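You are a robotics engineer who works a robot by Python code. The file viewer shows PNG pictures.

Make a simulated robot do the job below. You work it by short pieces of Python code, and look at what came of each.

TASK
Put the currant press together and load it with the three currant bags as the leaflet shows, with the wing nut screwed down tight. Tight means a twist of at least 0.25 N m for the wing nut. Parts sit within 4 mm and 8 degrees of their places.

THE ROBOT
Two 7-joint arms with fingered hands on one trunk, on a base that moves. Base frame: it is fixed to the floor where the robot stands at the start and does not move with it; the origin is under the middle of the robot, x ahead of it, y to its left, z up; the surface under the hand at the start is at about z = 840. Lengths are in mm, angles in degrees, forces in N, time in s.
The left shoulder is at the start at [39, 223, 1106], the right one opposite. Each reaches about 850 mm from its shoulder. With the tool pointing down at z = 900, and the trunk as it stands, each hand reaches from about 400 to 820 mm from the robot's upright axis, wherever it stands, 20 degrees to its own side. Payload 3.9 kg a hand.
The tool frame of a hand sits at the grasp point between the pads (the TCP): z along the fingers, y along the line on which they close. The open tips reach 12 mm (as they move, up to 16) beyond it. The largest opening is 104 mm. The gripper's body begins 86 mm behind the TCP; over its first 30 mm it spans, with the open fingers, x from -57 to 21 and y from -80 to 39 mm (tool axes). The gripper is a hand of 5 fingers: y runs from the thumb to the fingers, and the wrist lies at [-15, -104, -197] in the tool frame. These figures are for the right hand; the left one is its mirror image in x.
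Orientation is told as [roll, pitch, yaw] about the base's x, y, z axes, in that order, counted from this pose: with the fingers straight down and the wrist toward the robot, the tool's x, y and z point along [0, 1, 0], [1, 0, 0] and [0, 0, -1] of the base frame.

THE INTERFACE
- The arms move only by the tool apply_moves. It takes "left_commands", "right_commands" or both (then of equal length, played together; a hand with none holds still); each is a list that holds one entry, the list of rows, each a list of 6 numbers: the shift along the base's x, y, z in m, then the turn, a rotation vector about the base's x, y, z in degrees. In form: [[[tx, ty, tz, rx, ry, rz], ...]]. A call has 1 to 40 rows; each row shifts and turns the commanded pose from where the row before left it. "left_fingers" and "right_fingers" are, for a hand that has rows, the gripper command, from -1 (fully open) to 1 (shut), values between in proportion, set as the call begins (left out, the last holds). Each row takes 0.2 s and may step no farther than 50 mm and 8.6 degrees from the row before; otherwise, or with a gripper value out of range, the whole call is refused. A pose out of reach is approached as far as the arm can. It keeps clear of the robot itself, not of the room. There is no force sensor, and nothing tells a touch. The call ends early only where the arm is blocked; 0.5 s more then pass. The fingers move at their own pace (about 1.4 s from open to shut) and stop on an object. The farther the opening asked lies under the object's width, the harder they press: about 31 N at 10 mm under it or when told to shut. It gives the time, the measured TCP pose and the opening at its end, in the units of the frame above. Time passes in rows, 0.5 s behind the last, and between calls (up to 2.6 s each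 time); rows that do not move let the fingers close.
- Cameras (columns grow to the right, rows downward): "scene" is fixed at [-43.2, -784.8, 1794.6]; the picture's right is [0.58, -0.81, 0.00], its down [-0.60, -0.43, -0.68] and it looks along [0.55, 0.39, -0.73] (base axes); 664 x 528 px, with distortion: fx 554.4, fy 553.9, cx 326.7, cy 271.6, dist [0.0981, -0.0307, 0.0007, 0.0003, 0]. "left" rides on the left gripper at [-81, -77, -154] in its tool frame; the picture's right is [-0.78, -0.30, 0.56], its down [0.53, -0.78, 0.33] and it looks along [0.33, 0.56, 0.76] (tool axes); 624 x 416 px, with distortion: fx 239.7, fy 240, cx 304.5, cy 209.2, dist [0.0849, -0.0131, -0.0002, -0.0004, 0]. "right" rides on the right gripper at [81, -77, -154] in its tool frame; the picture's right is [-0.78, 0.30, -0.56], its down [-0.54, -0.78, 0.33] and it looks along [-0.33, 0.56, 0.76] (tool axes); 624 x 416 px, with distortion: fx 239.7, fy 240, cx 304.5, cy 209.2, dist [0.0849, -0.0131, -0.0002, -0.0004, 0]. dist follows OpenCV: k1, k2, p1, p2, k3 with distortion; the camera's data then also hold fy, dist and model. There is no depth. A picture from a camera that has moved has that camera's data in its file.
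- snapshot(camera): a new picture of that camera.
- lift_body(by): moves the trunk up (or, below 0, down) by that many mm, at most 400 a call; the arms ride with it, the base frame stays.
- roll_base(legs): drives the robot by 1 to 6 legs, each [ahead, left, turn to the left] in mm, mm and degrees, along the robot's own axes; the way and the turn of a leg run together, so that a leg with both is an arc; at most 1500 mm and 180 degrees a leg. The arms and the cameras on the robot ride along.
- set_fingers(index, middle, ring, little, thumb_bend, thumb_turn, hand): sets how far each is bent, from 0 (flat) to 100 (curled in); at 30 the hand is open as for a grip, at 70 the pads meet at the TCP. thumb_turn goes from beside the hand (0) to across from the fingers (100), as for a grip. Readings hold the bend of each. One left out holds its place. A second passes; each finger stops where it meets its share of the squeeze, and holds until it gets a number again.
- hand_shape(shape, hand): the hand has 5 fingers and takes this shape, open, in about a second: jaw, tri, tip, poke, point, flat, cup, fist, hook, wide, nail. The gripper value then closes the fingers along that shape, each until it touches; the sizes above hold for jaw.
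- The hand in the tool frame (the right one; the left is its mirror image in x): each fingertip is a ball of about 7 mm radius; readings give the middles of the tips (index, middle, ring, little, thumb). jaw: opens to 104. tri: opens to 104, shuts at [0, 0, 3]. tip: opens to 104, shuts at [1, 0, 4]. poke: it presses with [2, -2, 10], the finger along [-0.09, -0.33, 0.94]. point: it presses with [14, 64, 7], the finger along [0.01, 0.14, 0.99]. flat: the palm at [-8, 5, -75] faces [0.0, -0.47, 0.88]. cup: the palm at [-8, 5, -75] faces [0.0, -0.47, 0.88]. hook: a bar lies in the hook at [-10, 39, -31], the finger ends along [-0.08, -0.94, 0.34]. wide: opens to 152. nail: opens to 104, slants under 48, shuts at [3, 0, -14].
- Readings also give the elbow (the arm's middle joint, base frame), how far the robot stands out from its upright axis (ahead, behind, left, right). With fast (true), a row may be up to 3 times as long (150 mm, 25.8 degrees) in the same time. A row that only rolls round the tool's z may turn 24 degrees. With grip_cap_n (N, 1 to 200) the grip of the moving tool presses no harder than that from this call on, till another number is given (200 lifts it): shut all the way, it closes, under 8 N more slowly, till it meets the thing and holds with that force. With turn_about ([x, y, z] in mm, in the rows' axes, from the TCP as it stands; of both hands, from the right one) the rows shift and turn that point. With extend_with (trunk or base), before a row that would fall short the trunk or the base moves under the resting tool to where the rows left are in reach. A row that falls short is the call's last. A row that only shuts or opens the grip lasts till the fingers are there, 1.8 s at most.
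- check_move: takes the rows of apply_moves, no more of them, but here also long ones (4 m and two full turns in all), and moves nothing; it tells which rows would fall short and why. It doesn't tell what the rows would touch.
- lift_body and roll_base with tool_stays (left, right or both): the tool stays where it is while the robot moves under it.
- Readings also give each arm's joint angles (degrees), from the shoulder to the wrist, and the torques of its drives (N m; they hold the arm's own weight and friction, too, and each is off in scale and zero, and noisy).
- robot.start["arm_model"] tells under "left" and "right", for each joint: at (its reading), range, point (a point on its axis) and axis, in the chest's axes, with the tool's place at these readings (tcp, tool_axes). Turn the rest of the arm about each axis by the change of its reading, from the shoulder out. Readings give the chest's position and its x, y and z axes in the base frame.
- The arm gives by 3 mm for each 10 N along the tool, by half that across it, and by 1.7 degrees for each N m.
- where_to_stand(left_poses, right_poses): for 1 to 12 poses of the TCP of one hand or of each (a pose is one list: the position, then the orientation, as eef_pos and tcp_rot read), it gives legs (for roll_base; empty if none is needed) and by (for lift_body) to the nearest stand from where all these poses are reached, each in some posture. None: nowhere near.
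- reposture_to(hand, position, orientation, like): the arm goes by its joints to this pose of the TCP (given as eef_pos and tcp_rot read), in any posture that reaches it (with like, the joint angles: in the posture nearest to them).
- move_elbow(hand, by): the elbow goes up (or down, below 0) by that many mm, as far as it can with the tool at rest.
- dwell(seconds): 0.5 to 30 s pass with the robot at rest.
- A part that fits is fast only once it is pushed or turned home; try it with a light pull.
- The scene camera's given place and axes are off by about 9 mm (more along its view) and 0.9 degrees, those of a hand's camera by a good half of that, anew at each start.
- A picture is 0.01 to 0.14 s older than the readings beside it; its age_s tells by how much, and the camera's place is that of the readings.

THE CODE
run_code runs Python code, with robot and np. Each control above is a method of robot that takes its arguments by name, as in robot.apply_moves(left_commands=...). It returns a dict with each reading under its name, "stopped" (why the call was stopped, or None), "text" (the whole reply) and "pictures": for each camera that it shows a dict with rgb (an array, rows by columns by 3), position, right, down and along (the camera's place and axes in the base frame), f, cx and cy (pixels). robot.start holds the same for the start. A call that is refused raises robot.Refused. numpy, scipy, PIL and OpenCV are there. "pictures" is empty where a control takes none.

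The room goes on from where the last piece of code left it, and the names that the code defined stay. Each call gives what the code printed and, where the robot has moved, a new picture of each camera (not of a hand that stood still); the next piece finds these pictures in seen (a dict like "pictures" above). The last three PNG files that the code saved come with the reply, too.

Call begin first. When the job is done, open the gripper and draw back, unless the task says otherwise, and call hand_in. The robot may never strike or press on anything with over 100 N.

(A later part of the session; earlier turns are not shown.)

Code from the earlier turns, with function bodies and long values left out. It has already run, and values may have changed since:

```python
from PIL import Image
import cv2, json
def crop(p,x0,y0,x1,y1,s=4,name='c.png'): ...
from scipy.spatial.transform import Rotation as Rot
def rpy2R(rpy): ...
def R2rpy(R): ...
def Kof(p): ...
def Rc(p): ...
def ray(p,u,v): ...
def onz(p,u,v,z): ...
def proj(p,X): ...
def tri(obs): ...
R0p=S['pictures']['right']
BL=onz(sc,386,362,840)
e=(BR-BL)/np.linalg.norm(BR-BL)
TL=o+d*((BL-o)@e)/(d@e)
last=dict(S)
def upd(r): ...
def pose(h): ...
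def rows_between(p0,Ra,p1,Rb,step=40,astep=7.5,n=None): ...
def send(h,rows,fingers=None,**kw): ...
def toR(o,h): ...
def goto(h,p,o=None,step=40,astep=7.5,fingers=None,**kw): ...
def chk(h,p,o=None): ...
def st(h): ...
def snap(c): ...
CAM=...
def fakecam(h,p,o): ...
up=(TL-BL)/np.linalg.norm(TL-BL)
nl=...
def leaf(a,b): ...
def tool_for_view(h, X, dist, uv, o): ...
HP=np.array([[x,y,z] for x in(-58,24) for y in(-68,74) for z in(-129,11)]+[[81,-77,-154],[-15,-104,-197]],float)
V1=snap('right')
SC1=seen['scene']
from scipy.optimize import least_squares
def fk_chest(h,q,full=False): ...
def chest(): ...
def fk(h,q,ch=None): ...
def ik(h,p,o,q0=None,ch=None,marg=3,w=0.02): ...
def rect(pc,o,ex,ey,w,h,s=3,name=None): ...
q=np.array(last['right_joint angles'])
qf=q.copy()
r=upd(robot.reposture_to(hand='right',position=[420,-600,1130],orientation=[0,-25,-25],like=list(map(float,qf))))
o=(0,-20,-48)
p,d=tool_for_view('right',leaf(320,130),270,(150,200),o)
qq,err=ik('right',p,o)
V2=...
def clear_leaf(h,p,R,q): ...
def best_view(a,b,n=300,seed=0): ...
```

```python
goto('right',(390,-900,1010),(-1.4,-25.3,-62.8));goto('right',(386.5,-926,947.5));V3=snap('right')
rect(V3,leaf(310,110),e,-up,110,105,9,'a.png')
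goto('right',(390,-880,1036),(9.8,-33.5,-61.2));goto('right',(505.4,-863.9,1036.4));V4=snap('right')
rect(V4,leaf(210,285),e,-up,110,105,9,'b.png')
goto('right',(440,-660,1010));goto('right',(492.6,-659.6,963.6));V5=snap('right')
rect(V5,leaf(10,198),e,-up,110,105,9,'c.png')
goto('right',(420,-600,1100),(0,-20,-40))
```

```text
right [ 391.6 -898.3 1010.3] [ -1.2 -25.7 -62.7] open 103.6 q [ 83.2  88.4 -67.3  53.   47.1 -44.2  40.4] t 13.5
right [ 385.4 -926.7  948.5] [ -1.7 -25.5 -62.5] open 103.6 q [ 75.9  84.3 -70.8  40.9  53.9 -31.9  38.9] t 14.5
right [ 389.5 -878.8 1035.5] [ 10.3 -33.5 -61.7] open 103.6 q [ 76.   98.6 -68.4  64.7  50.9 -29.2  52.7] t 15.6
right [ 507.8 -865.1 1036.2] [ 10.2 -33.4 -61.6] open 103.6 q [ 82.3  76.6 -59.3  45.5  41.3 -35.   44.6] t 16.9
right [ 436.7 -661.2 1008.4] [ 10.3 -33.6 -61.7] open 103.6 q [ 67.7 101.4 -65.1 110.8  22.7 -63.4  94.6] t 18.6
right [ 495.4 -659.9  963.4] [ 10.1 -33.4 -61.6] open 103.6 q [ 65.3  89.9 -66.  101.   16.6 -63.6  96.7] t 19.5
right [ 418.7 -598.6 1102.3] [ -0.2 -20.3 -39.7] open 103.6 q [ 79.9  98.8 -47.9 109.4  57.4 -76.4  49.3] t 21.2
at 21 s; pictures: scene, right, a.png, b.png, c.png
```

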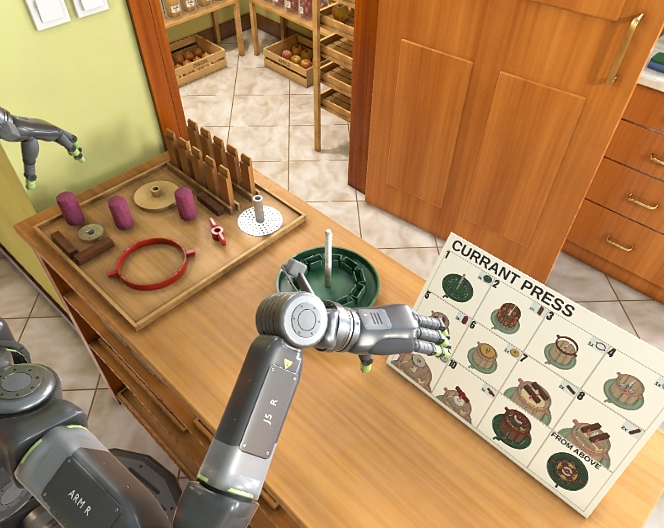

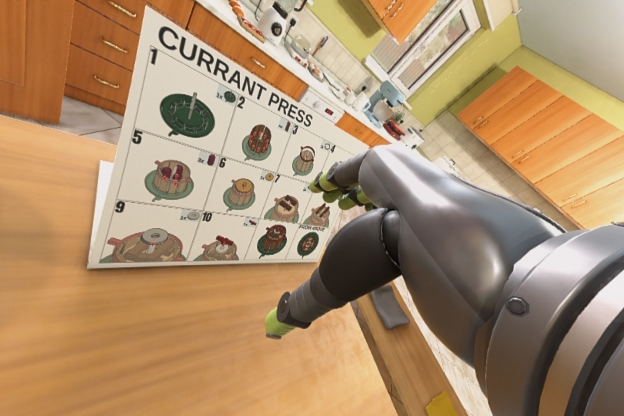

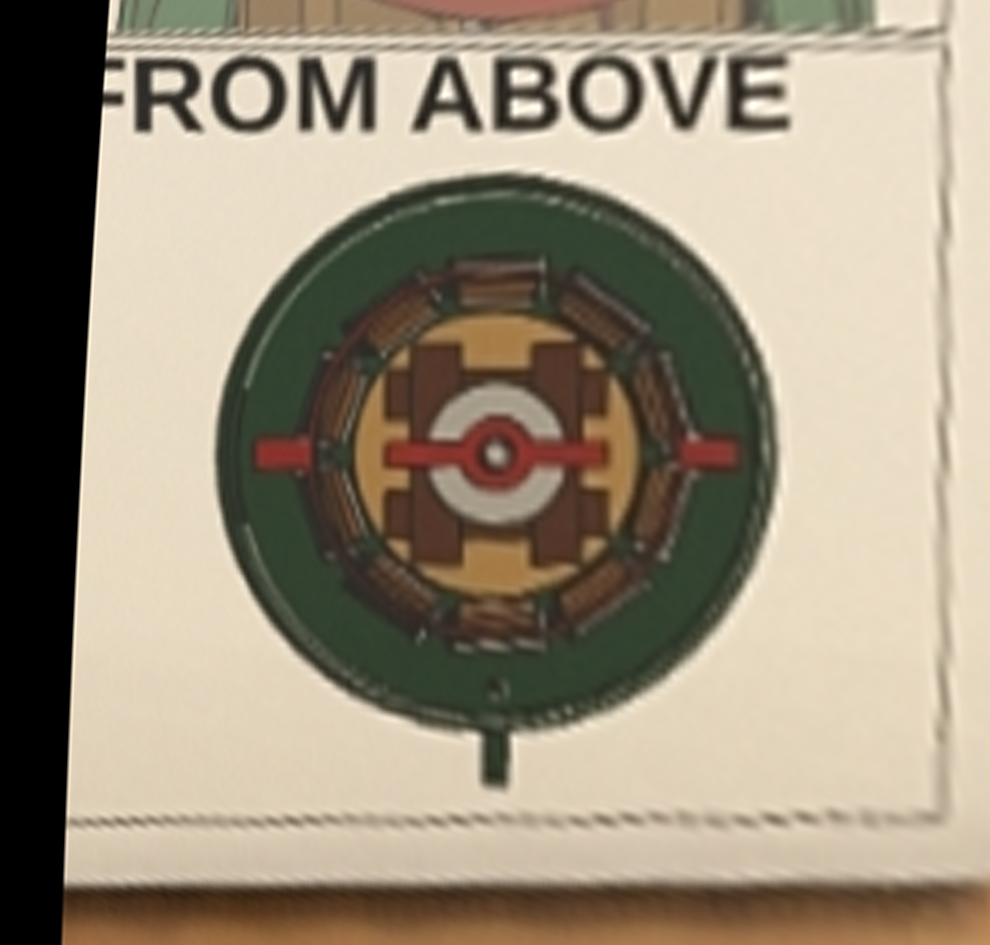

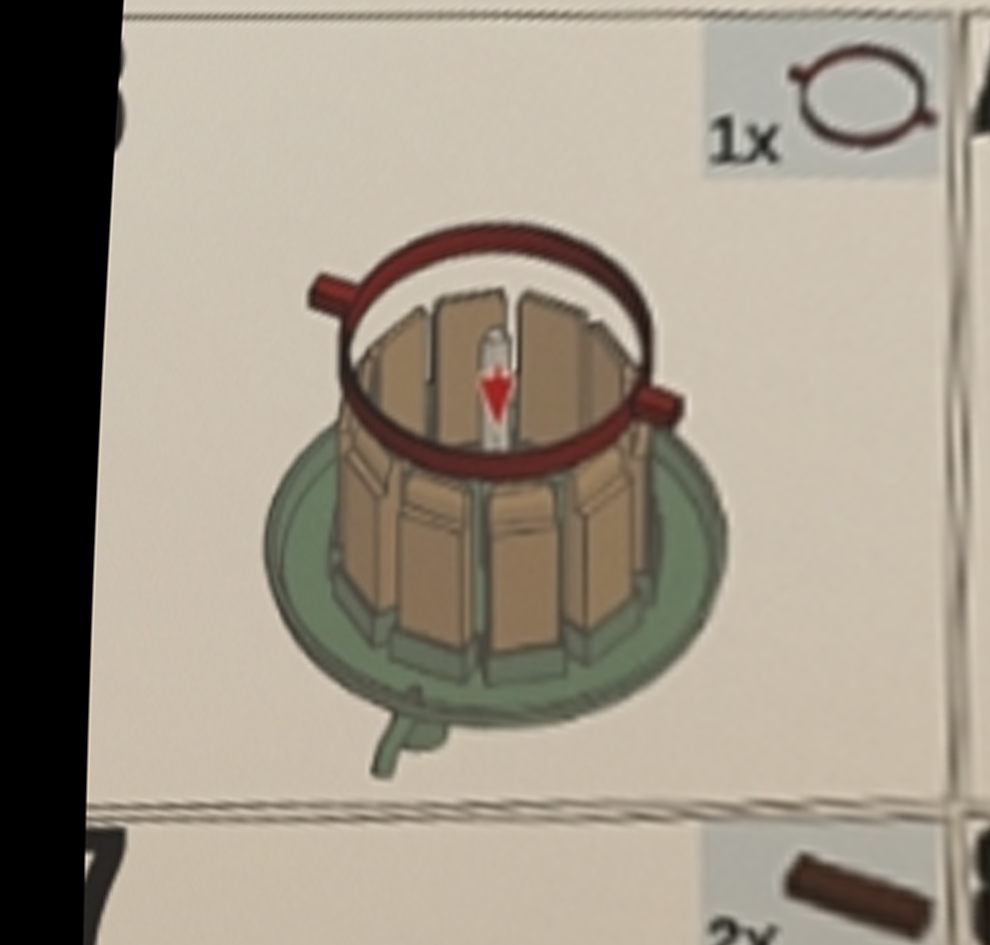

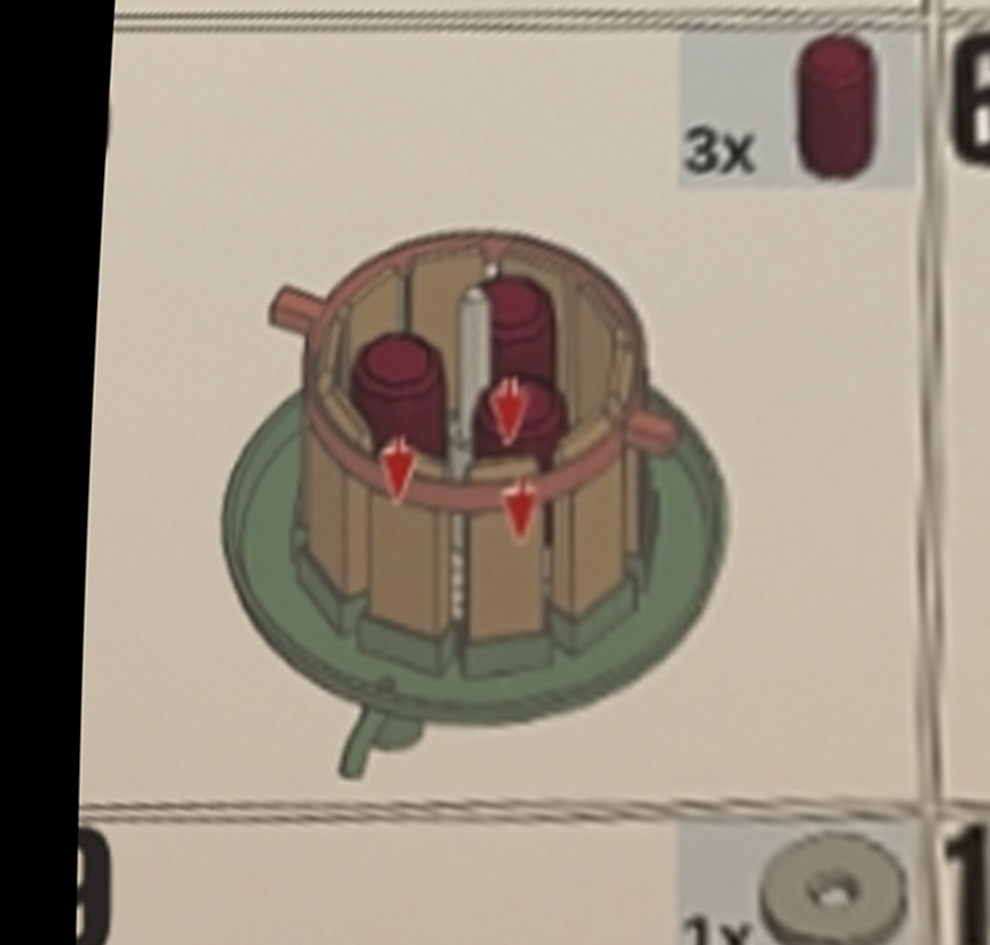

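```python
VIEWS={'right':[],'left':[]}
def view(h):
    pc=snap(h);pc=dict(pc);pc['tcp']=pose(h);pc['h']=h;VIEWS[h].append(pc);return pc
goto('right',(560,-400,1080),(0,0,0));P1=view('right');crop(P1,0,0,340,340,3,'a.png')
print(onz(SC1,14,226,840),onz(SC1,300,528,840),onz(SC1,150,372,840),onz(SC1,170,152,840),onz(SC1,440,300,840))
print(tri([(SC1,328,230),(R0p,337,211)]))
```

```text
right [ 559.5 -398.4 1078.2] [ 0.1  0.5 -0.1] open 103.6 q [ 91.5  59.1 -50.6  85.9  70.1 -91.1  19.7] t 23.7
[352.1 444.7 840. ] [ 189.1 -565.9  840. ] [ 249.7 -144.5  840. ] [795.5 369.6 840. ] [ 751.4 -528.2  840. ]
(array([ 624.5, -305.9, 1016.4]), [10.6, 10.6])
at 24 s; pictures: scene, right, a.png
```

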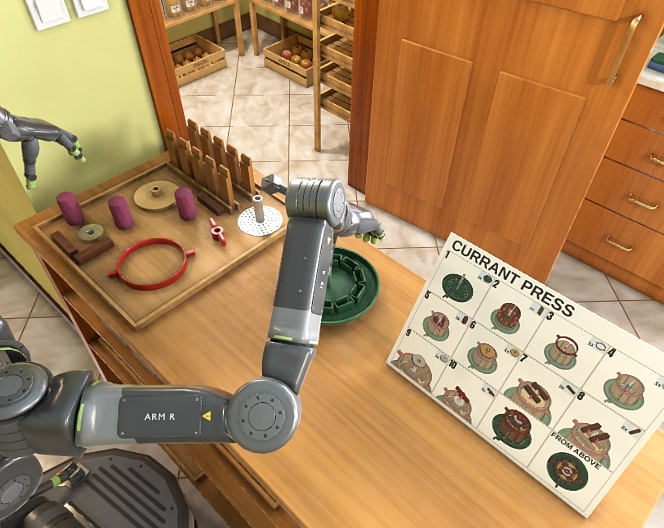

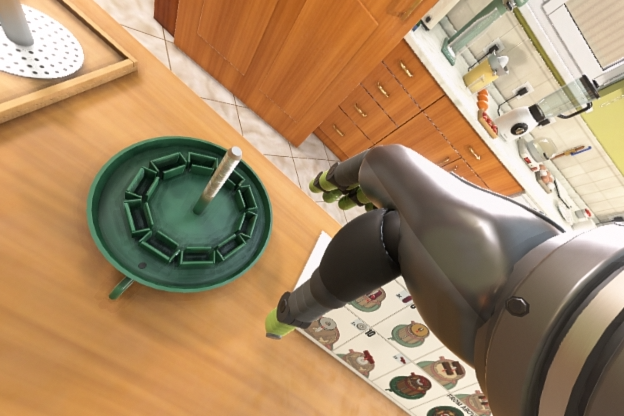

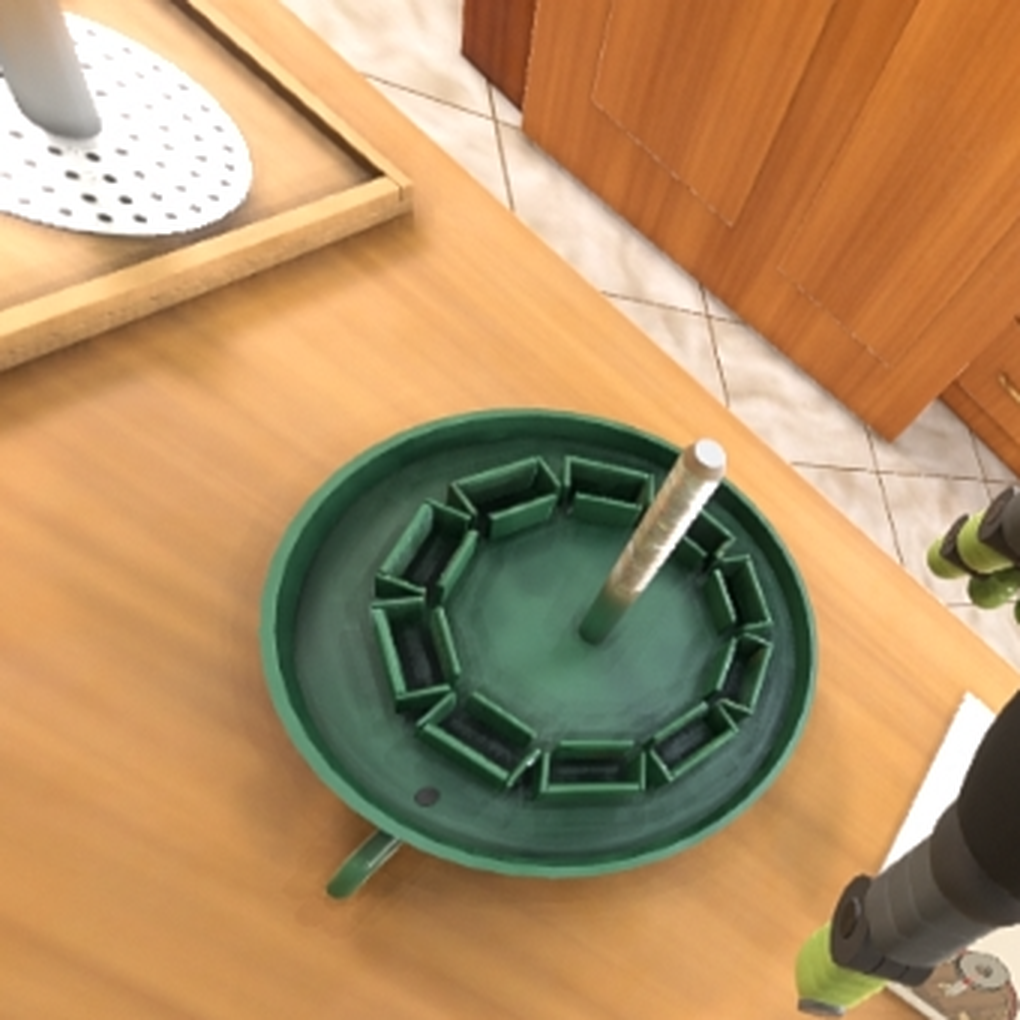

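```python
PC=np.array([628,-310,900.])
cands=[((0,0,-45),330,(190,230)),((0,15,-20),330,(200,150)),((0,20,10),310,(160,250)),((0,0,40),330,(170,200)),((-15,10,70),330,(200,200)),((0,-10,20),330,(100,300)),((15,15,0),330,(230,80))]
for o,dist,uv in cands:
    p,d=tool_for_view('right',PC,dist,uv,o);q,err=ik('right',p,o);pts=p+HP@rpy2R(o).T
    print(o,p,q,round(err,1),'minz',pts[:,2].min().round(),'leaf',((pts-BL)@nl).min().round(),d)
```

```text
(0, 0, -45) [ 555.4 -343.9 1058.1] [  95.9   48.5  -62.5   93.6   51.5 -112.    73. ] 0.0 minz 1047.0 leaf 54.0 [ 0.2 -0.2 -0.9]
(0, 15, -20) [ 520.5 -395.8 1040.7] [  91.2   57.6  -54.4   86.6   68.5 -105.4   40.2] 0.0 minz 1011.0 leaf 60.0 [ 0.3 -0.  -0.9]
(0, 20, 10) [ 702.2 -386.7 1035.4] [107.3  18.5 -55.5   7.3  59.2 -82.  -22.1] 28.7 minz 1000.0 leaf -106.0 [-0.1  0.  -1. ]
(0, 0, 40) [ 665.4 -424.8 1050. ] [107.5  28.8 -49.8   7.7  78.  -86.6 -59.9] 4.2 minz 1039.0 leaf -70.0 [ 0.2  0.3 -0.9]
(-15, 10, 70) [ 659.5 -356.2 1070. ] [103.1  29.7 -51.6  31.8  78.1 -95.4 -73.8] 0.1 minz 1041.0 leaf -27.0 [ 0.3  0.2 -0.9]
(0, -10, 20) [ 697.8 -396.2 1083.1] [ 97.6  38.4 -48.1  41.4  74.7 -74.7 -23. ] 0.0 minz 1060.0 leaf -71.0 [ 0.2  0.1 -1. ]
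(15, 15, 0) [ 470.3 -451.2  965.9] [ 75.8  76.7 -53.   87.4  93.1 -83.   15.9] 0.0 minz 922.0 leaf 49.0 [ 0.6  0.3 -0.8]
at 24 s; pictures: none, as the robot has not moved
```

```python
def hand_spheres(h,openw=104):
    s=[]
    w=openw/2+7
    for x,z in((6,3),(-11,4),(-28,0),(-43,-19)):
        for t in np.linspace(0,1,4): s.append((x+(-0)*t,w*(1-t)+35*t+18*np.sin(np.pi*t),z*(1-t)-90*t,9))
    for t in np.linspace(0,1,5): s.append((0,-w*(1-t)-45*t,2*(1-t)-100*t,9+8*t))
    for x in(-40,-18,4):
        for y,z in((15,-100),(-20,-112),(-50,-135)): s.append((x,y,z,24))
    s+=[(-15,-70,-165,42),(-15,-104,-197,55),(81,-77,-154,25),(50,-85,-170,18)]
    s=np.array(s,float)
    if h=='left': s[:,0]*=-1
    return s
def world_spheres(h,p,R,q=None,openw=104,ch=None):
    s=hand_spheres(h,openw);W=np.c_[p+s[:,:3]@R.T,s[:,3]]
    if q is not None:
        _,_,J=fk(h,q,ch);W=np.r_[W,[np.r_[J[3]+(J[5]-J[3])*t,50] for t in np.linspace(0,1,6)]]
    return W
nh=np.array([-e[1],e[0],0.]);nh*=np.sign(nh[0])
def d_leaf(W):
    a=(W[:,:3]-BL)@e;x=(W[:,:3]-BL)@nh;z=W[:,2]-840
    xm=(TL-BL)@nh;xx=np.where(x>xm,2*xm-x,x)
    dpl=-(xx*0.857-z*0.515);dtop=z-262
    d2=np.maximum(dpl,dtop);da=np.maximum(-a-3,a-425)
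    d=np.where((d2>0)&(da>0),np.hypot(d2,da),np.maximum(d2,da));return (d-W[:,3]).min()
def d_cyl(W,c,r,ztop):
    dr=np.hypot(W[:,0]-c[0],W[:,1]-c[1])-r;dz=W[:,2]-ztop
    d=np.where((dr>0)&(dz>0),np.hypot(dr,dz),np.maximum(dr,dz));return (d-W[:,3]).min()
def clr(h,p,o,q=None):
    W=world_spheres(h,np.array(p,float),toR(o,h),q);return dict(leaf=round(d_leaf(W)),spin=round(d_cyl(W,PC,8,1018)),table=round((W[:,2]-W[:,3]).min()-840))
seq=[((555,-344,1065),(0,0,-45)),((520,-396,1060),(0,15,-20)),((640,-390,1075),(0,10,10)),((690,-390,1085),(0,-10,20)),((650,-415,1065),(0,0,40)),((655,-356,1075),(-15,10,70))]
for p,o in seq:
    q,err=ik('right',np.array(p,float),o);print(p,o,round(err,1),q,clr('right',p,o,q))
```

```text
(555, -344, 1065) (0, 0, -45) 0.0 [  97.6   48.6  -63.7   93.1   52.5 -112.    73. ] {'leaf': 141, 'spin': 72, 'table': 212}
(520, -396, 1060) (0, 15, -20) 0.0 [  93.8   56.4  -54.2   84.9   68.6 -107.7   39.3] {'leaf': 108, 'spin': 99, 'table': 192}
(640, -390, 1075) (0, 10, 10) 0.0 [102.1  37.3 -56.2  44.8  68.3 -92.6  -6.7] {'leaf': 105, 'spin': 87, 'table': 212}
(690, -390, 1085) (0, -10, 20) 0.0 [ 96.4  40.2 -48.1  46.5  74.7 -75.3 -19.8] {'leaf': 103, 'spin': 98, 'table': 224}
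(650, -415, 1065) (0, 0, 40) 0.1 [103.1  34.7 -47.4  24.8  78.1 -90.8 -50. ] {'leaf': 84, 'spin': 83, 'table': 212}
(655, -356, 1075) (-15, 10, 70) 0.1 [103.1  30.6 -51.5  34.   78.5 -96.1 -72.5] {'leaf': 120, 'spin': 46, 'table': 211}
at 24 s; pictures: none, as the robot has not moved
```

```python
CMD={h:pose(h) for h in('left','right')}
def apply_rows(h,rows):
    p,R=CMD[h]
    for r in rows: p=p+np.array(r[:3])*1000;R=Rot.from_rotvec(r[3:],degrees=True).as_matrix()@R
    CMD[h]=(p,R)
def resync(h): CMD[h]=pose(h)
def dev(h):
    p,R=pose(h);return p-CMD[h][0],Rot.from_matrix(R@CMD[h][1].T).as_rotvec(degrees=True)
def go(h,p,o=None,step=40,astep=7.5,fingers=None,n=None,quiet=False,**kw):
    p0,Ra=CMD[h];Rb=Ra if o is None else toR(o,h)
    rows=rows_between(p0,Ra,p,Rb,step,astep,n);r=send(h,rows,fingers,**kw);apply_rows(h,rows)
    dp,dr=dev(h)
    if not quiet or r.get('stopped') or np.linalg.norm(dp)>6: print(h,np.array(last[h+'_eef_pos']),np.array(last[h+'_tcp_rot']),'dev',dp,dr,'op',last[h+'_opening'],'q',np.round(last[h+'_joint angles']).astype(int))
    return r
PV=[P1]
for p,o in seq:
    go('right',p,o);PV.append(view('right'))
def montage(ims,cols,name):
    h,w=ims[0].shape[:2];rows=-(-len(ims)//cols);M=np.zeros((rows*h,cols*w,3),np.uint8)
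    for i,im in enumerate(ims): M[i//cols*h:i//cols*h+im.shape[0],i%cols*w:i%cols*w+im.shape[1]]=im
    Image.fromarray(M).save(name)
montage([v['rgb'][:,:400] for v in PV[1:]],3,'a.png')
```

```text
right [ 556.6 -343.5 1066.1] [ -0.1  -0.4 -45.3] dev [1.6 0.5 1.1] [-0.4 -0.2 -0.3] op 103.6 q [  97   48  -62   93   51 -113   72]
right [ 523.  -398.3 1061.6] [  0.4  14.8 -19.9] dev [ 3.  -2.3  1.6] [ 0.3 -0.3 -0. ] op 103.6 q [  97   58  -59   85   71 -105   40]
right [ 641.  -390.8 1076.2] [ 0.3  9.8 10.2] dev [ 1.  -0.8  1.2] [ 0.3 -0.1  0.1] op 103.6 q [104  38 -62  44  73 -91  -6]
right [ 691.8 -391.3 1085.6] [  0.2 -10.2  19.9] dev [ 1.8 -1.3  0.6] [ 0.3 -0.1 -0.1] op 103.6 q [ 98  41 -53  46  79 -74 -20]
right [ 652.3 -415.9 1067. ] [ 0.1 -0.4 40.1] dev [ 2.3 -0.9  2. ] [ 0.3 -0.2  0.1] op 103.6 q [105  35 -53  23  83 -90 -51]
right [ 654.7 -356.8 1076.4] [-14.6   9.9  70.2] dev [-0.3 -0.8  1.4] [0.2 0.3 0.1] op 103.6 q [105  31 -60  32  86 -94 -73]
at 33 s; pictures: scene, right, a.png
```

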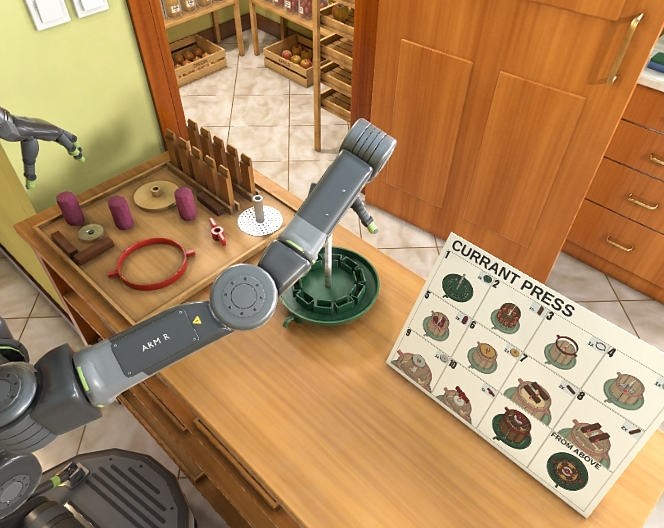

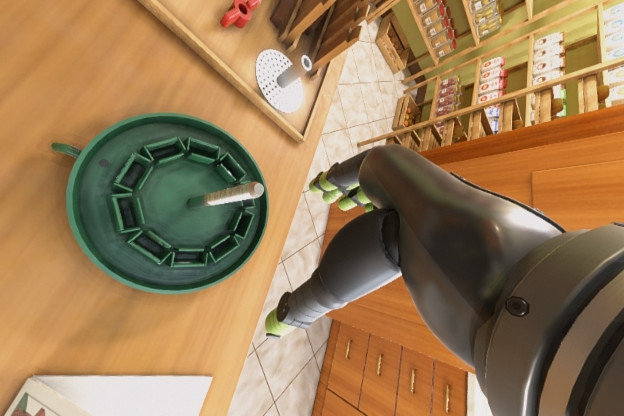

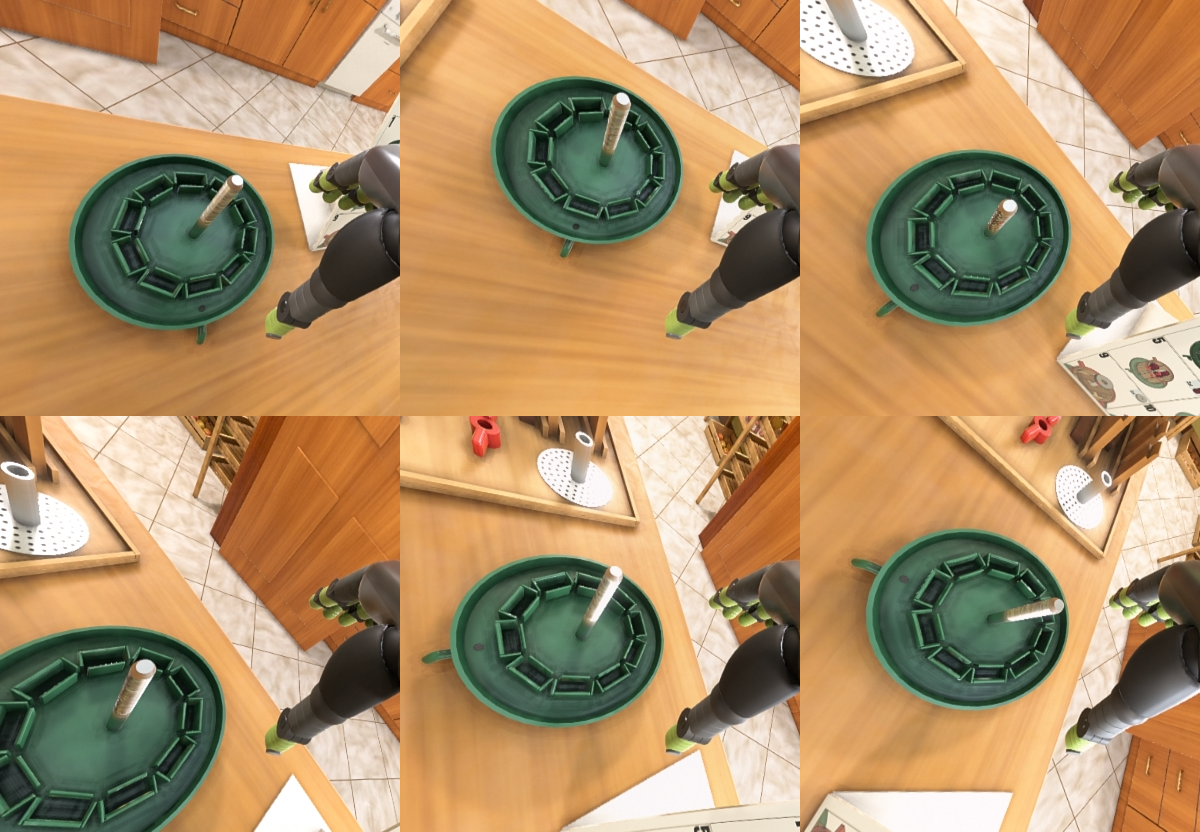

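```python
np.set_printoptions(precision=2)
for v,(p,o) in zip(PV[1:],seq):
    P,R=v['tcp'];Rcmd=rpy2R(o)
    print(R.T@(v['position']-P),Rcmd.T@(v['position']-np.array(p)),Rot.from_matrix(R.T@Rc(v)@CAM['right'][1].T).as_rotvec(degrees=True),Rot.from_matrix(Rcmd.T@Rc(v)@CAM['right'][1].T).as_rotvec(degrees=True))
a=snap('right');b=snap('right');print(a['position'],b['position'],np.abs(a['rgb'].astype(int)-b['rgb']).mean())
r=robot.dwell(seconds=1);upd(r);st('right');c=snap('right');print(c['position'],np.abs(a['rgb'].astype(int)-c['rgb']).mean())
```

```text
[  79.09  -75.86 -153.67] [  81.25  -75.73 -154.1 ] [ 0.16 -0.05 -0.2 ] [-0.24 -0.15  0.1 ]
[  80.51  -79.04 -153.56] [  78.23  -76.64 -156.29] [ 0.04  0.13 -0.08] [-0.16  0.51 -0.18]
[  80.18  -76.62 -153.99] [  78.24  -76.81 -155.42] [ 0.04  0.01 -0.07] [-0.16  0.28 -0.26]
[  80.55  -77.16 -153.82] [  78.36  -76.23 -154.18] [-0.05 -0.08 -0.18] [-0.25  0.11 -0.08]
[  82.31  -76.78 -154.8 ] [  79.73  -76.82 -156.4 ] [ 0.17 -0.1  -0.02] [-0.23 -0.   -0.12]
[  80.61  -78.43 -152.35] [  79.1   -80.14 -153.85] [-0.   -0.13 -0.01] [-0.15  0.24 -0.17]
[ 526.4 -369.5 1215.1] [ 526.4 -369.5 1215.1] 5.690786026873767
right [ 657.5 -357.2 1076. ] [-14.6   9.9  70.2] open 103.6 q [105.3  31.4 -59.9  32.5  85.9 -94.  -73.2] t 33.8
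[ 527.6 -368.1 1214.7] 9.12626356015779
at 34 s; pictures: scene
```

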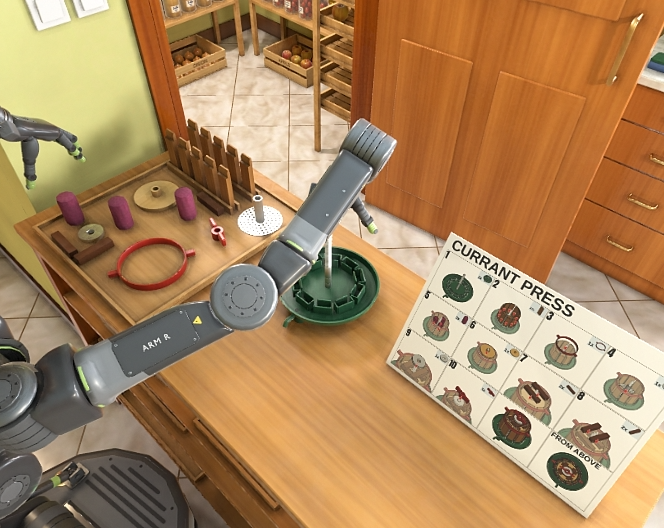

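```python
def shift(a,b,box=(60,100,280,300)):
    g=lambda p:cv2.cvtColor(p['rgb'],cv2.COLOR_RGB2GRAY)[box[1]:box[3],box[0]:box[2]].astype(np.float32)
    return np.round(cv2.phaseCorrelate(g(a),g(b),cv2.createHanningWindow((box[2]-box[0],box[3]-box[1]),cv2.CV_32F))[0],2)
print('a->c',shift(a,c),'PV->a',shift(PV[-1],a), proj(a,[PC]),proj(c,[PC]))
for i in range(4):
    upd(robot.dwell(seconds=0.6));d=snap('right');print(last['right_eef_pos'],last['right_tcp_rot'],d['position'],shift(c,d),proj(d,[PC]))
for i in range(4):
    send('right',[[0]*6]);d=snap('right');print(last['right_eef_pos'],last['right_tcp_rot'],d['position'],shift(c,d),proj(d,[PC]))
```

```text
a->c [-0.33  0.12] PV->a [0.5 0. ] [[203.68 200.32]] [[202.05 201.07]]
[657.5, -357.3, 1075.9] [-14.9, 9.9, 70.0] [ 527.5 -368.2 1214.6] [ 0.58 -0.06] [[202.23 201.03]]
[657.5, -357.3, 1075.9] [-14.9, 9.9, 70.0] [ 527.5 -368.1 1214.7] [ 0.59 -0.01] [[202.17 201.11]]
[657.5, -357.3, 1075.9] [-14.9, 9.9, 70.2] [ 527.5 -368.1 1214.7] [ 0.57 -0.01] [[202.15 201.09]]
[657.5, -357.3, 1075.9] [-14.9, 9.9, 70.2] [ 527.5 -368.1 1214.7] [ 0.6 -0. ] [[202.15 201.09]]
[657.5, -357.3, 1075.9] [-14.9, 9.9, 70.2] [ 527.5 -368.1 1214.7] [0.59 0.01] [[202.17 201.09]]
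[657.5, -357.3, 1075.9] [-14.9, 9.9, 70.2] [ 527.5 -368.1 1214.7] [ 0.6 -0. ] [[202.17 201.09]]
[657.5, -357.3, 1075.9] [-14.9, 9.9, 70.2] [ 527.5 -368.1 1214.7] [ 0.58 -0.01] [[202.17 201.09]]
[657.5, -357.3, 1075.9] [-14.9, 9.9, 70.2] [ 527.5 -368.1 1214.7] [ 0.57 -0.  ] [[202.15 201.09]]
at 37 s; pictures: scene
```

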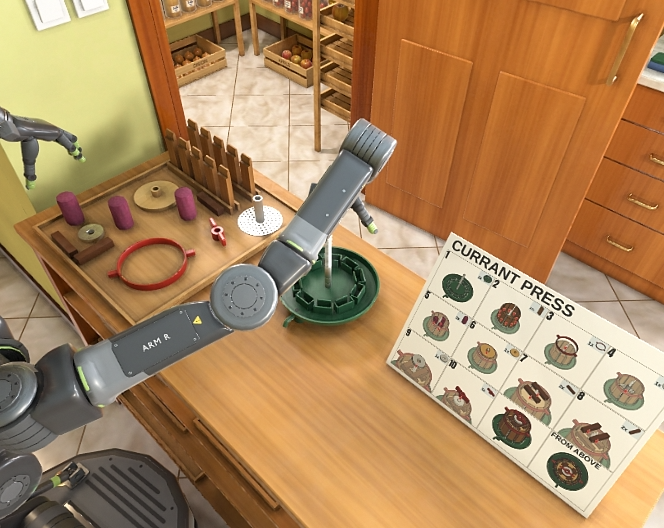

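```python
from PIL import ImageDraw
def zoom(pc,x0,y0,x1,y1,s=4,name=None,pts=None,lines=None,grid=20,gamma=1):
    im=pc['rgb'] if isinstance(pc,dict) else pc
    M=np.array([[1/s,0,x0+0.5/s-0.5],[0,1/s,y0+0.5/s-0.5]])
    z=cv2.warpAffine(im,M,(int((x1-x0)*s),int((y1-y0)*s)),flags=cv2.INTER_CUBIC|cv2.WARP_INVERSE_MAP)
    if gamma!=1: z=(255*(z/255.)**gamma).astype(np.uint8)
    I=Image.fromarray(z);D=ImageDraw.Draw(I);f=lambda u,v:((u-x0+.5)*s-.5,(v-y0+.5)*s-.5)
    if grid:
        for u in range(int(np.ceil(x0/grid))*grid,int(x1),grid): a=f(u,y0)[0];D.line([a,0,a,8],fill='blue');D.text((a+2,8),str(u),fill='blue')
        for v in range(int(np.ceil(y0/grid))*grid,int(y1),grid): b=f(x0,v)[1];D.line([0,b,8,b],fill='blue');D.text((9,b-5),str(v),fill='blue')
    if pts is not None:
        for u,v in proj(pc,pts):
            a,b=f(u,v);D.line([a-4,b,a+4,b],fill='cyan');D.line([a,b-4,a,b+4],fill='cyan')
    for L in (lines or []):
        col='yellow'
        if isinstance(L,tuple): L,col=L
        D.line([f(u,v) for u,v in proj(pc,L)],fill=col)
    if name: I.save(name)
    return np.array(I)
top=[(235.5,152),(235.5,181),(222,99),(210,206),(145.5,251),(214,156.5),(258.5,189.5)]
X,res=tri([(v,*u) for v,u in zip(PV,top)]);print(X,res)
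hole=[(142.3,265.3),(203,287),(176,227),(115,287),None,(78.5,231),(104,163)]
Xh,res=tri([(v,*u) for v,u in zip(PV,hole) if u]);print(Xh,res)
montage([zoom(v,*(np.r_[proj(v,X)[0].round()-14,proj(v,X)[0].round()+14]),10,pts=[X],grid=5) for v in PV],4,'a.png')
montage([rect(v,(X[0]+130,X[1]+130,893),(0,-1,0),(-1,0,0),260,260,2) for v in [PV[i] for i in(0,1,2,3,5,6)]],3,'b.png')
```

```text
[ 626.26 -316.22 1047.56] [0.3, 3.3, 1.2, 3.9, 2.4, 3.1, 7.0]
[ 538.88 -305.66  900.43] [5.2, 21.5, 3.8, 3.0, 4.8, 9.6]
at 37 s; pictures: a.png, b.png
```

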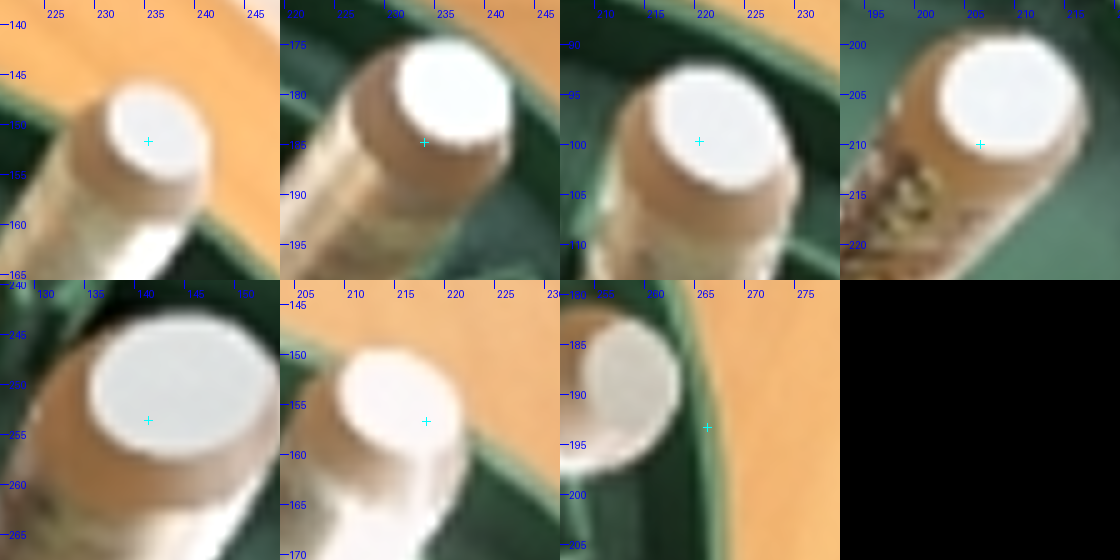

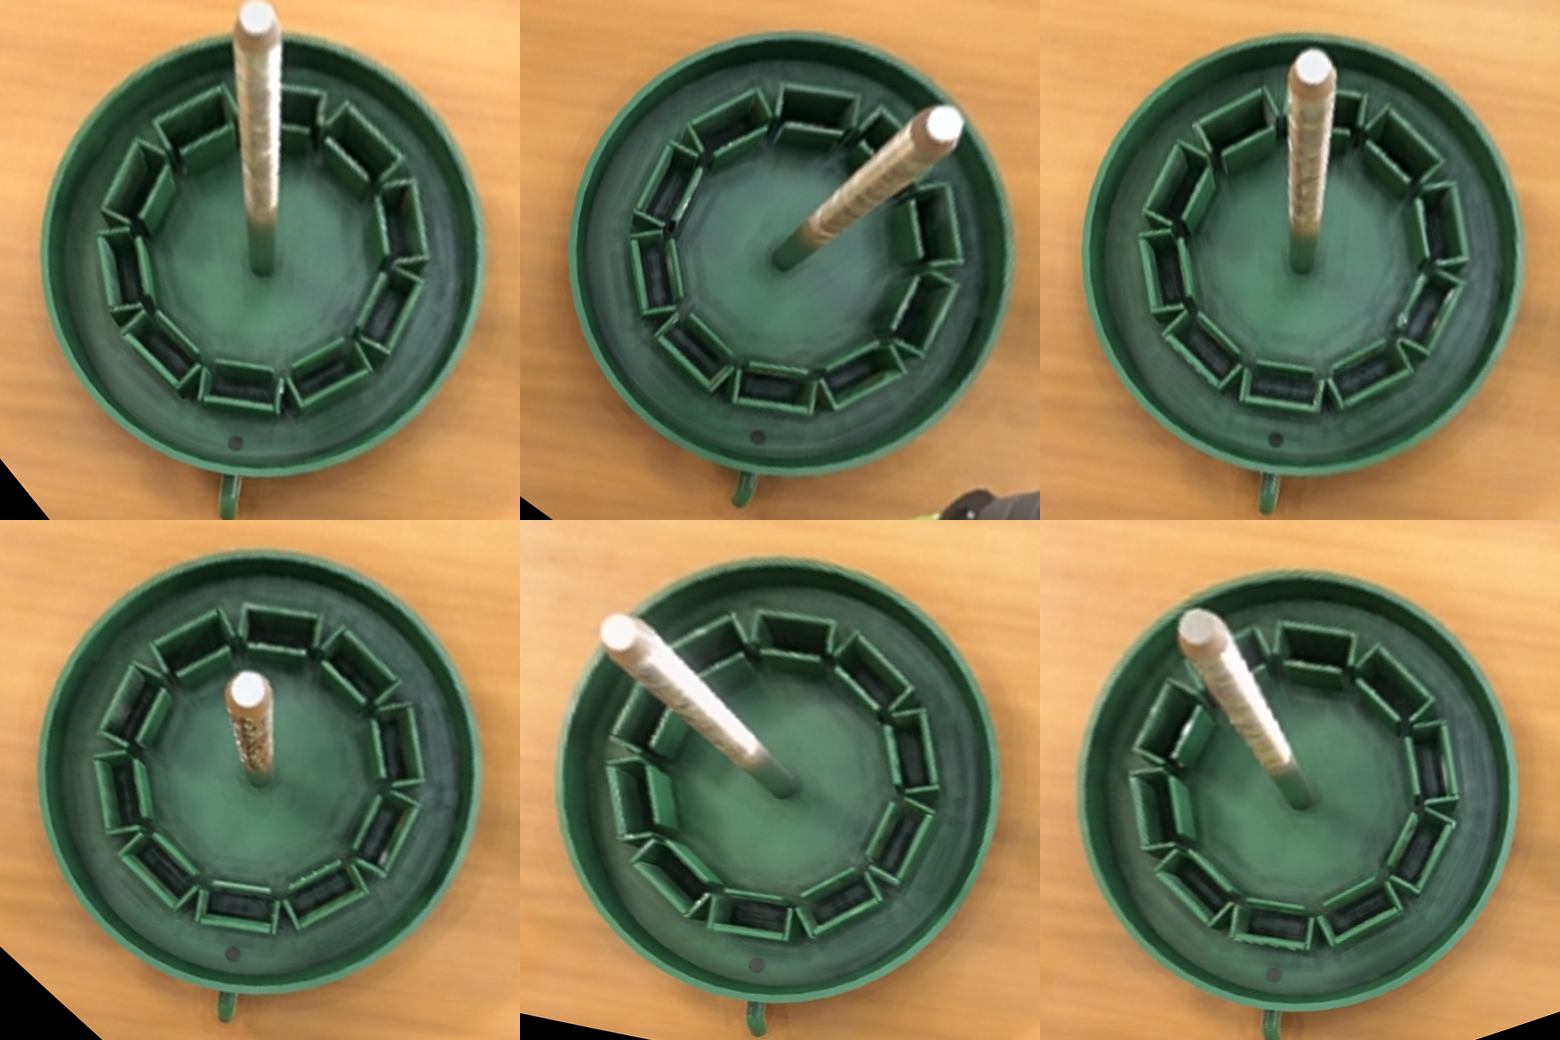

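```python
def clr(h,p,o,q=None):
    W=world_spheres(h,np.array(p,float),toR(o,h),q);return dict(leaf=round(d_leaf(W)),spin=round(d_cyl(W,(626,-316),9,1050)),table=round((W[:,2]-W[:,3]).min()-840))
def handmask(h):
    m=np.full((416,624),255,np.uint8)
    poly=np.array([(300,180),(340,150),(380,135),(450,160),(570,215),(624,210),(624,416),(480,416),(465,365),(400,290),(290,348),(255,340),(255,310),(315,240),(330,215)])
    if h=='left': poly=np.array([(305,190),(270,160),(215,140),(150,170),(50,220),(0,240),(0,416),(150,416),(195,315),(320,362),(352,355),(350,320),(290,270),(260,225)])
    cv2.fillPoly(m,[poly],0);return m
sift=cv2.SIFT_create(nfeatures=4000,contrastThreshold=0.02)
def feats(pc,h):
    if 'kp' in pc: return
    g=cv2.cvtColor(pc['rgb'],cv2.COLOR_RGB2GRAY);g=cv2.createCLAHE(2.0,(4,4)).apply(g)
    kp,de=sift.detectAndCompute(g,handmask(h));pc['kp']=np.array([k.pt for k in kp])-0.25;de=de/np.maximum(de.sum(1,keepdims=True),1e-9);pc['de']=np.sqrt(de).astype(np.float32)
def norm_pts(pc,uv):
    q=cv2.undistortPointsIter(np.array(uv,float).reshape(-1,1,2),Kof(pc),np.array(pc['dist']),None,None,(3,50,1e-9))[:,0];d=np.c_[q,np.ones(len(q))];return d/np.linalg.norm(d,axis=1,keepdims=True)
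def match_all(Vs,h,tol=0.03):
    M=[];bf=cv2.BFMatcher()
    for v in Vs: feats(v,h)
    for i in range(len(Vs)):
        for j in range(i+1,len(Vs)):
            a,b=Vs[i],Vs[j];mm=[m for m,n in bf.knnMatch(a['de'],b['de'],k=2) if m.distance<0.72*n.distance]
            if len(mm)<6: continue
            da=norm_pts(a,a['kp'][[m.queryIdx for m in mm]]);db=norm_pts(b,b['kp'][[m.trainIdx for m in mm]])
            t=b['position']-a['position']
            if np.linalg.norm(t)<15: continue
            A=da@Rc(a).T;B=db@Rc(b).T;n=np.cross(A,t);n/=np.linalg.norm(n,axis=1,keepdims=True)
            ok=np.abs((n*B).sum(1))<tol+10/np.linalg.norm(t)*0.5
            if ok.sum()>=6: M.append((i,j,da[ok],db[ok]))
    return M
RV=[dict(v) for v in PV+[R0p,V1,V2,V3,V4,V5]]
MR=match_all(RV,'right');print([(i,j,len(a)) for i,j,a,b in MR])
top=[(235.7,150.7),(236.8,179.7),(222.3,98.3),(209.2,205.2),(145.2,250),(215.5,154.8),(258.3,188.7)]
hole=[(142.3,265.3),(203,287),(176,227),(115,287),None,(78.5,231),(104,163)]
montage([zoom(v,*(np.r_[np.round(u)-10,np.round(u)+10]),14,grid=5,gamma=.6) for v,u in zip(PV,hole) if u],3,'a.png')
```

```text
[(0, 1, 27), (0, 2, 76), (0, 3, 192), (0, 4, 53), (0, 5, 40), (0, 6, 20), (0, 7, 129), (0, 8, 55), (0, 11, 12), (0, 12, 15), (1, 2, 212), (1, 3, 16), (1, 4, 40), (1, 5, 17), (1, 6, 18), (1, 7, 9), (1, 9, 36), (1, 10, 13), (1, 11, 9), (2, 3, 21), (2, 4, 35), (2, 5, 29), (2, 6, 20), (2, 7, 11), (3, 4, 82), (3, 5, 36), (3, 6, 28), (3, 7, 56), (3, 8, 17), (3, 12, 10), (4, 5, 173), (4, 6, 68), (4, 7, 25), (5, 6, 155), (5, 7, 10), (7, 8, 20), (7, 12, 11), (8, 9, 28), (8, 10, 7), (8, 11, 34), (8, 12, 114), (9, 10, 129), (9, 11, 216), (9, 12, 19), (10, 11, 66), (10, 12, 24), (11, 12, 128)]
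at 37 s; pictures: a.png
```

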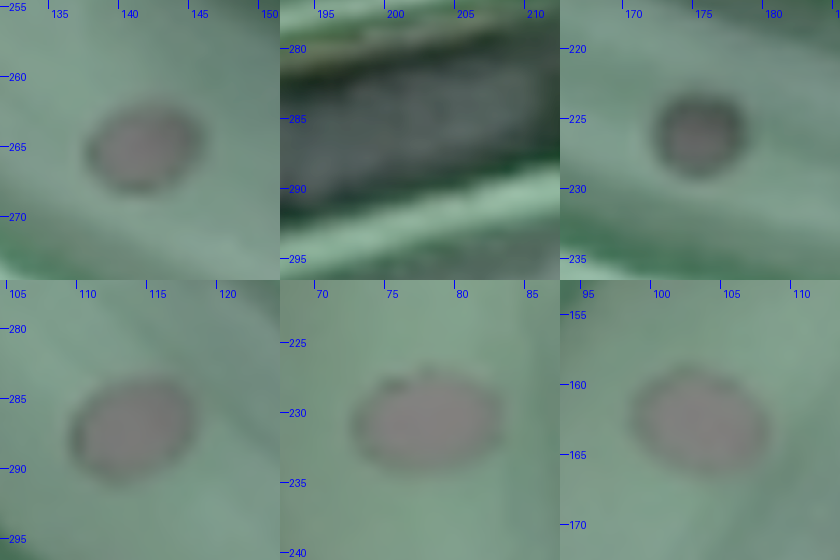

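```python
hole=[(141.8,265.1),None,(175.5,226.2),(114,287.3),None,(78,230.7),(103.5,162.7)]
def corrected(pc,he,dx=None):
    R=Rc(pc);U,_,Vt=np.linalg.svd(R);R=U@Vt
    p=np.array(pc['position'],float)+R@he[:3];R=R@Rot.from_rotvec(he[3:6],degrees=True).as_matrix()
    if dx is not None: p=p+dx[:3];R=Rot.from_rotvec(dx[3:],degrees=True).as_matrix()@R
    q=dict(pc);q['position']=p;q['right'],q['down'],q['along']=R.T;return q
def BA(Vs,M,tracks,X0,he0=np.zeros(6),sp=0.7,sr=0.12,fix=None):
    n=len(Vs);k=len(X0)
    def f(x,split=False):
        he=x[:6];C=[corrected(v,he,x[6+6*i:12+6*i]) for i,v in enumerate(Vs)];Xs=x[6+6*n:].reshape(k,3)
        r=[he[:3]/4,he[3:]/0.5,(x[6:6+6*n].reshape(n,6)/np.array([sp]*3+[sr]*3)).ravel()];ep=[]
        Rs=[Rc(c) for c in C]
        for i,j,a,b in M:
            t=C[j]['position']-C[i]['position'];A=a@Rs[i].T;B=b@Rs[j].T;na=np.cross(A,t);nb=np.cross(B,t)
            d=(na*B).sum(1)/np.sqrt((na**2).sum(1)+(nb**2).sum(1))*240/0.45
            ep.append(np.sign(d)*np.sqrt(2*np.log1p(d*d/2))*0.7)
        tr=[(proj(C[i],Xs[m])[0]-(u,v))/0.35 for m,i,u,v in tracks]
        if fix: r+=[(Xs[m]-X)/s for m,X,s in fix]
        if split: return C,Xs,np.concatenate(ep),np.array(tr)*0.35
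        return np.concatenate(r+ep+tr)
    s=least_squares(f,np.r_[he0,np.zeros(6*n),np.ravel(X0)],max_nfev=60)
    cov=np.linalg.inv(s.jac.T@s.jac);C,Xs,ep,tr=f(s.x,True)
    print('he',s.x[:6],'sd',np.sqrt(np.diag(cov))[:6]);print('X',Xs,'sd',np.sqrt(np.diag(cov))[6+6*n:]);print('ep med',np.median(np.abs(ep)),'tr rms',tr.std(),'pose rms',s.x[6:6+6*n].reshape(n,6).std(0))
    return s.x[:6],C,Xs
tracks=[(0,i,*u) for i,u in enumerate(top)]+[(1,i,*u) for i,u in enumerate(hole) if u]
HE={}
HE['right'],RC,Xs=BA(RV,MR,tracks,[X,Xh])
```

```text
he [ 0.96  8.64 -2.17  0.02 -0.04  0.66] sd [0.67 0.6  0.95 0.07 0.08 0.08]
X [[ 624.95 -320.09 1041.86]
 [ 530.92 -304.84  875.98]] sd [0.53 0.5  1.45 0.61 0.57 2.31]
ep med 0.28052253641281155 tr rms 0.12613320411641443 pose rms [0.47 0.29 0.51 0.04 0.06 0.04]
at 37 s; pictures: none, as the robot has not moved
```

```python
P,R=PV[1]['tcp'];ft=np.array(last['right_fingertips'])
def sphere_outline(pc,c,r):
    d=c-pc['position'];d=d/np.linalg.norm(d);a=np.cross(d,[0,0,1.]);a/=np.linalg.norm(a);b=np.cross(d,a);t=np.linspace(0,2*np.pi,30)[:,None]
    return c+r*(np.cos(t)*a+np.sin(t)*b)
c=corrected(PV[1],HE['right'])
zoom(c,240,150,400,350,5,'a.png',lines=[sphere_outline(c,P+R@f,7) for f in ft])
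C0=Xs[0].copy()
ims=[rect(RC[i],(C0[0]+120,C0[1]+120,894),(0,-1,0),(-1,0,0),240,240,2.2) for i in(0,1,2,3,5,6)]
montage(ims,3,'b.png')
for z in (886,890,894,898,902):
    G=np.array([cv2.cvtColor(rect(RC[i],(C0[0]+120,C0[1]+120,z),(0,-1,0),(-1,0,0),240,240,2),cv2.COLOR_RGB2GRAY) for i in(0,1,2,3,5,6)]).astype(float)
    m=np.median(G,0);yy,xx=np.mgrid[:480,:480]/2-120;rr=np.hypot(xx,yy);g=cv2.Laplacian(cv2.GaussianBlur(m,(0,0),1),cv2.CV_64F)
    print(z,np.abs(g)[(rr>55)&(rr<90)].mean().round(3),np.abs(g)[(rr>100)&(rr<116)].mean().round(3))
```

```text
886 2.126 1.778
890 2.282 1.821
894 2.567 1.677
898 2.725 1.542
902 2.487 1.37
at 37 s; pictures: a.png, b.png
```

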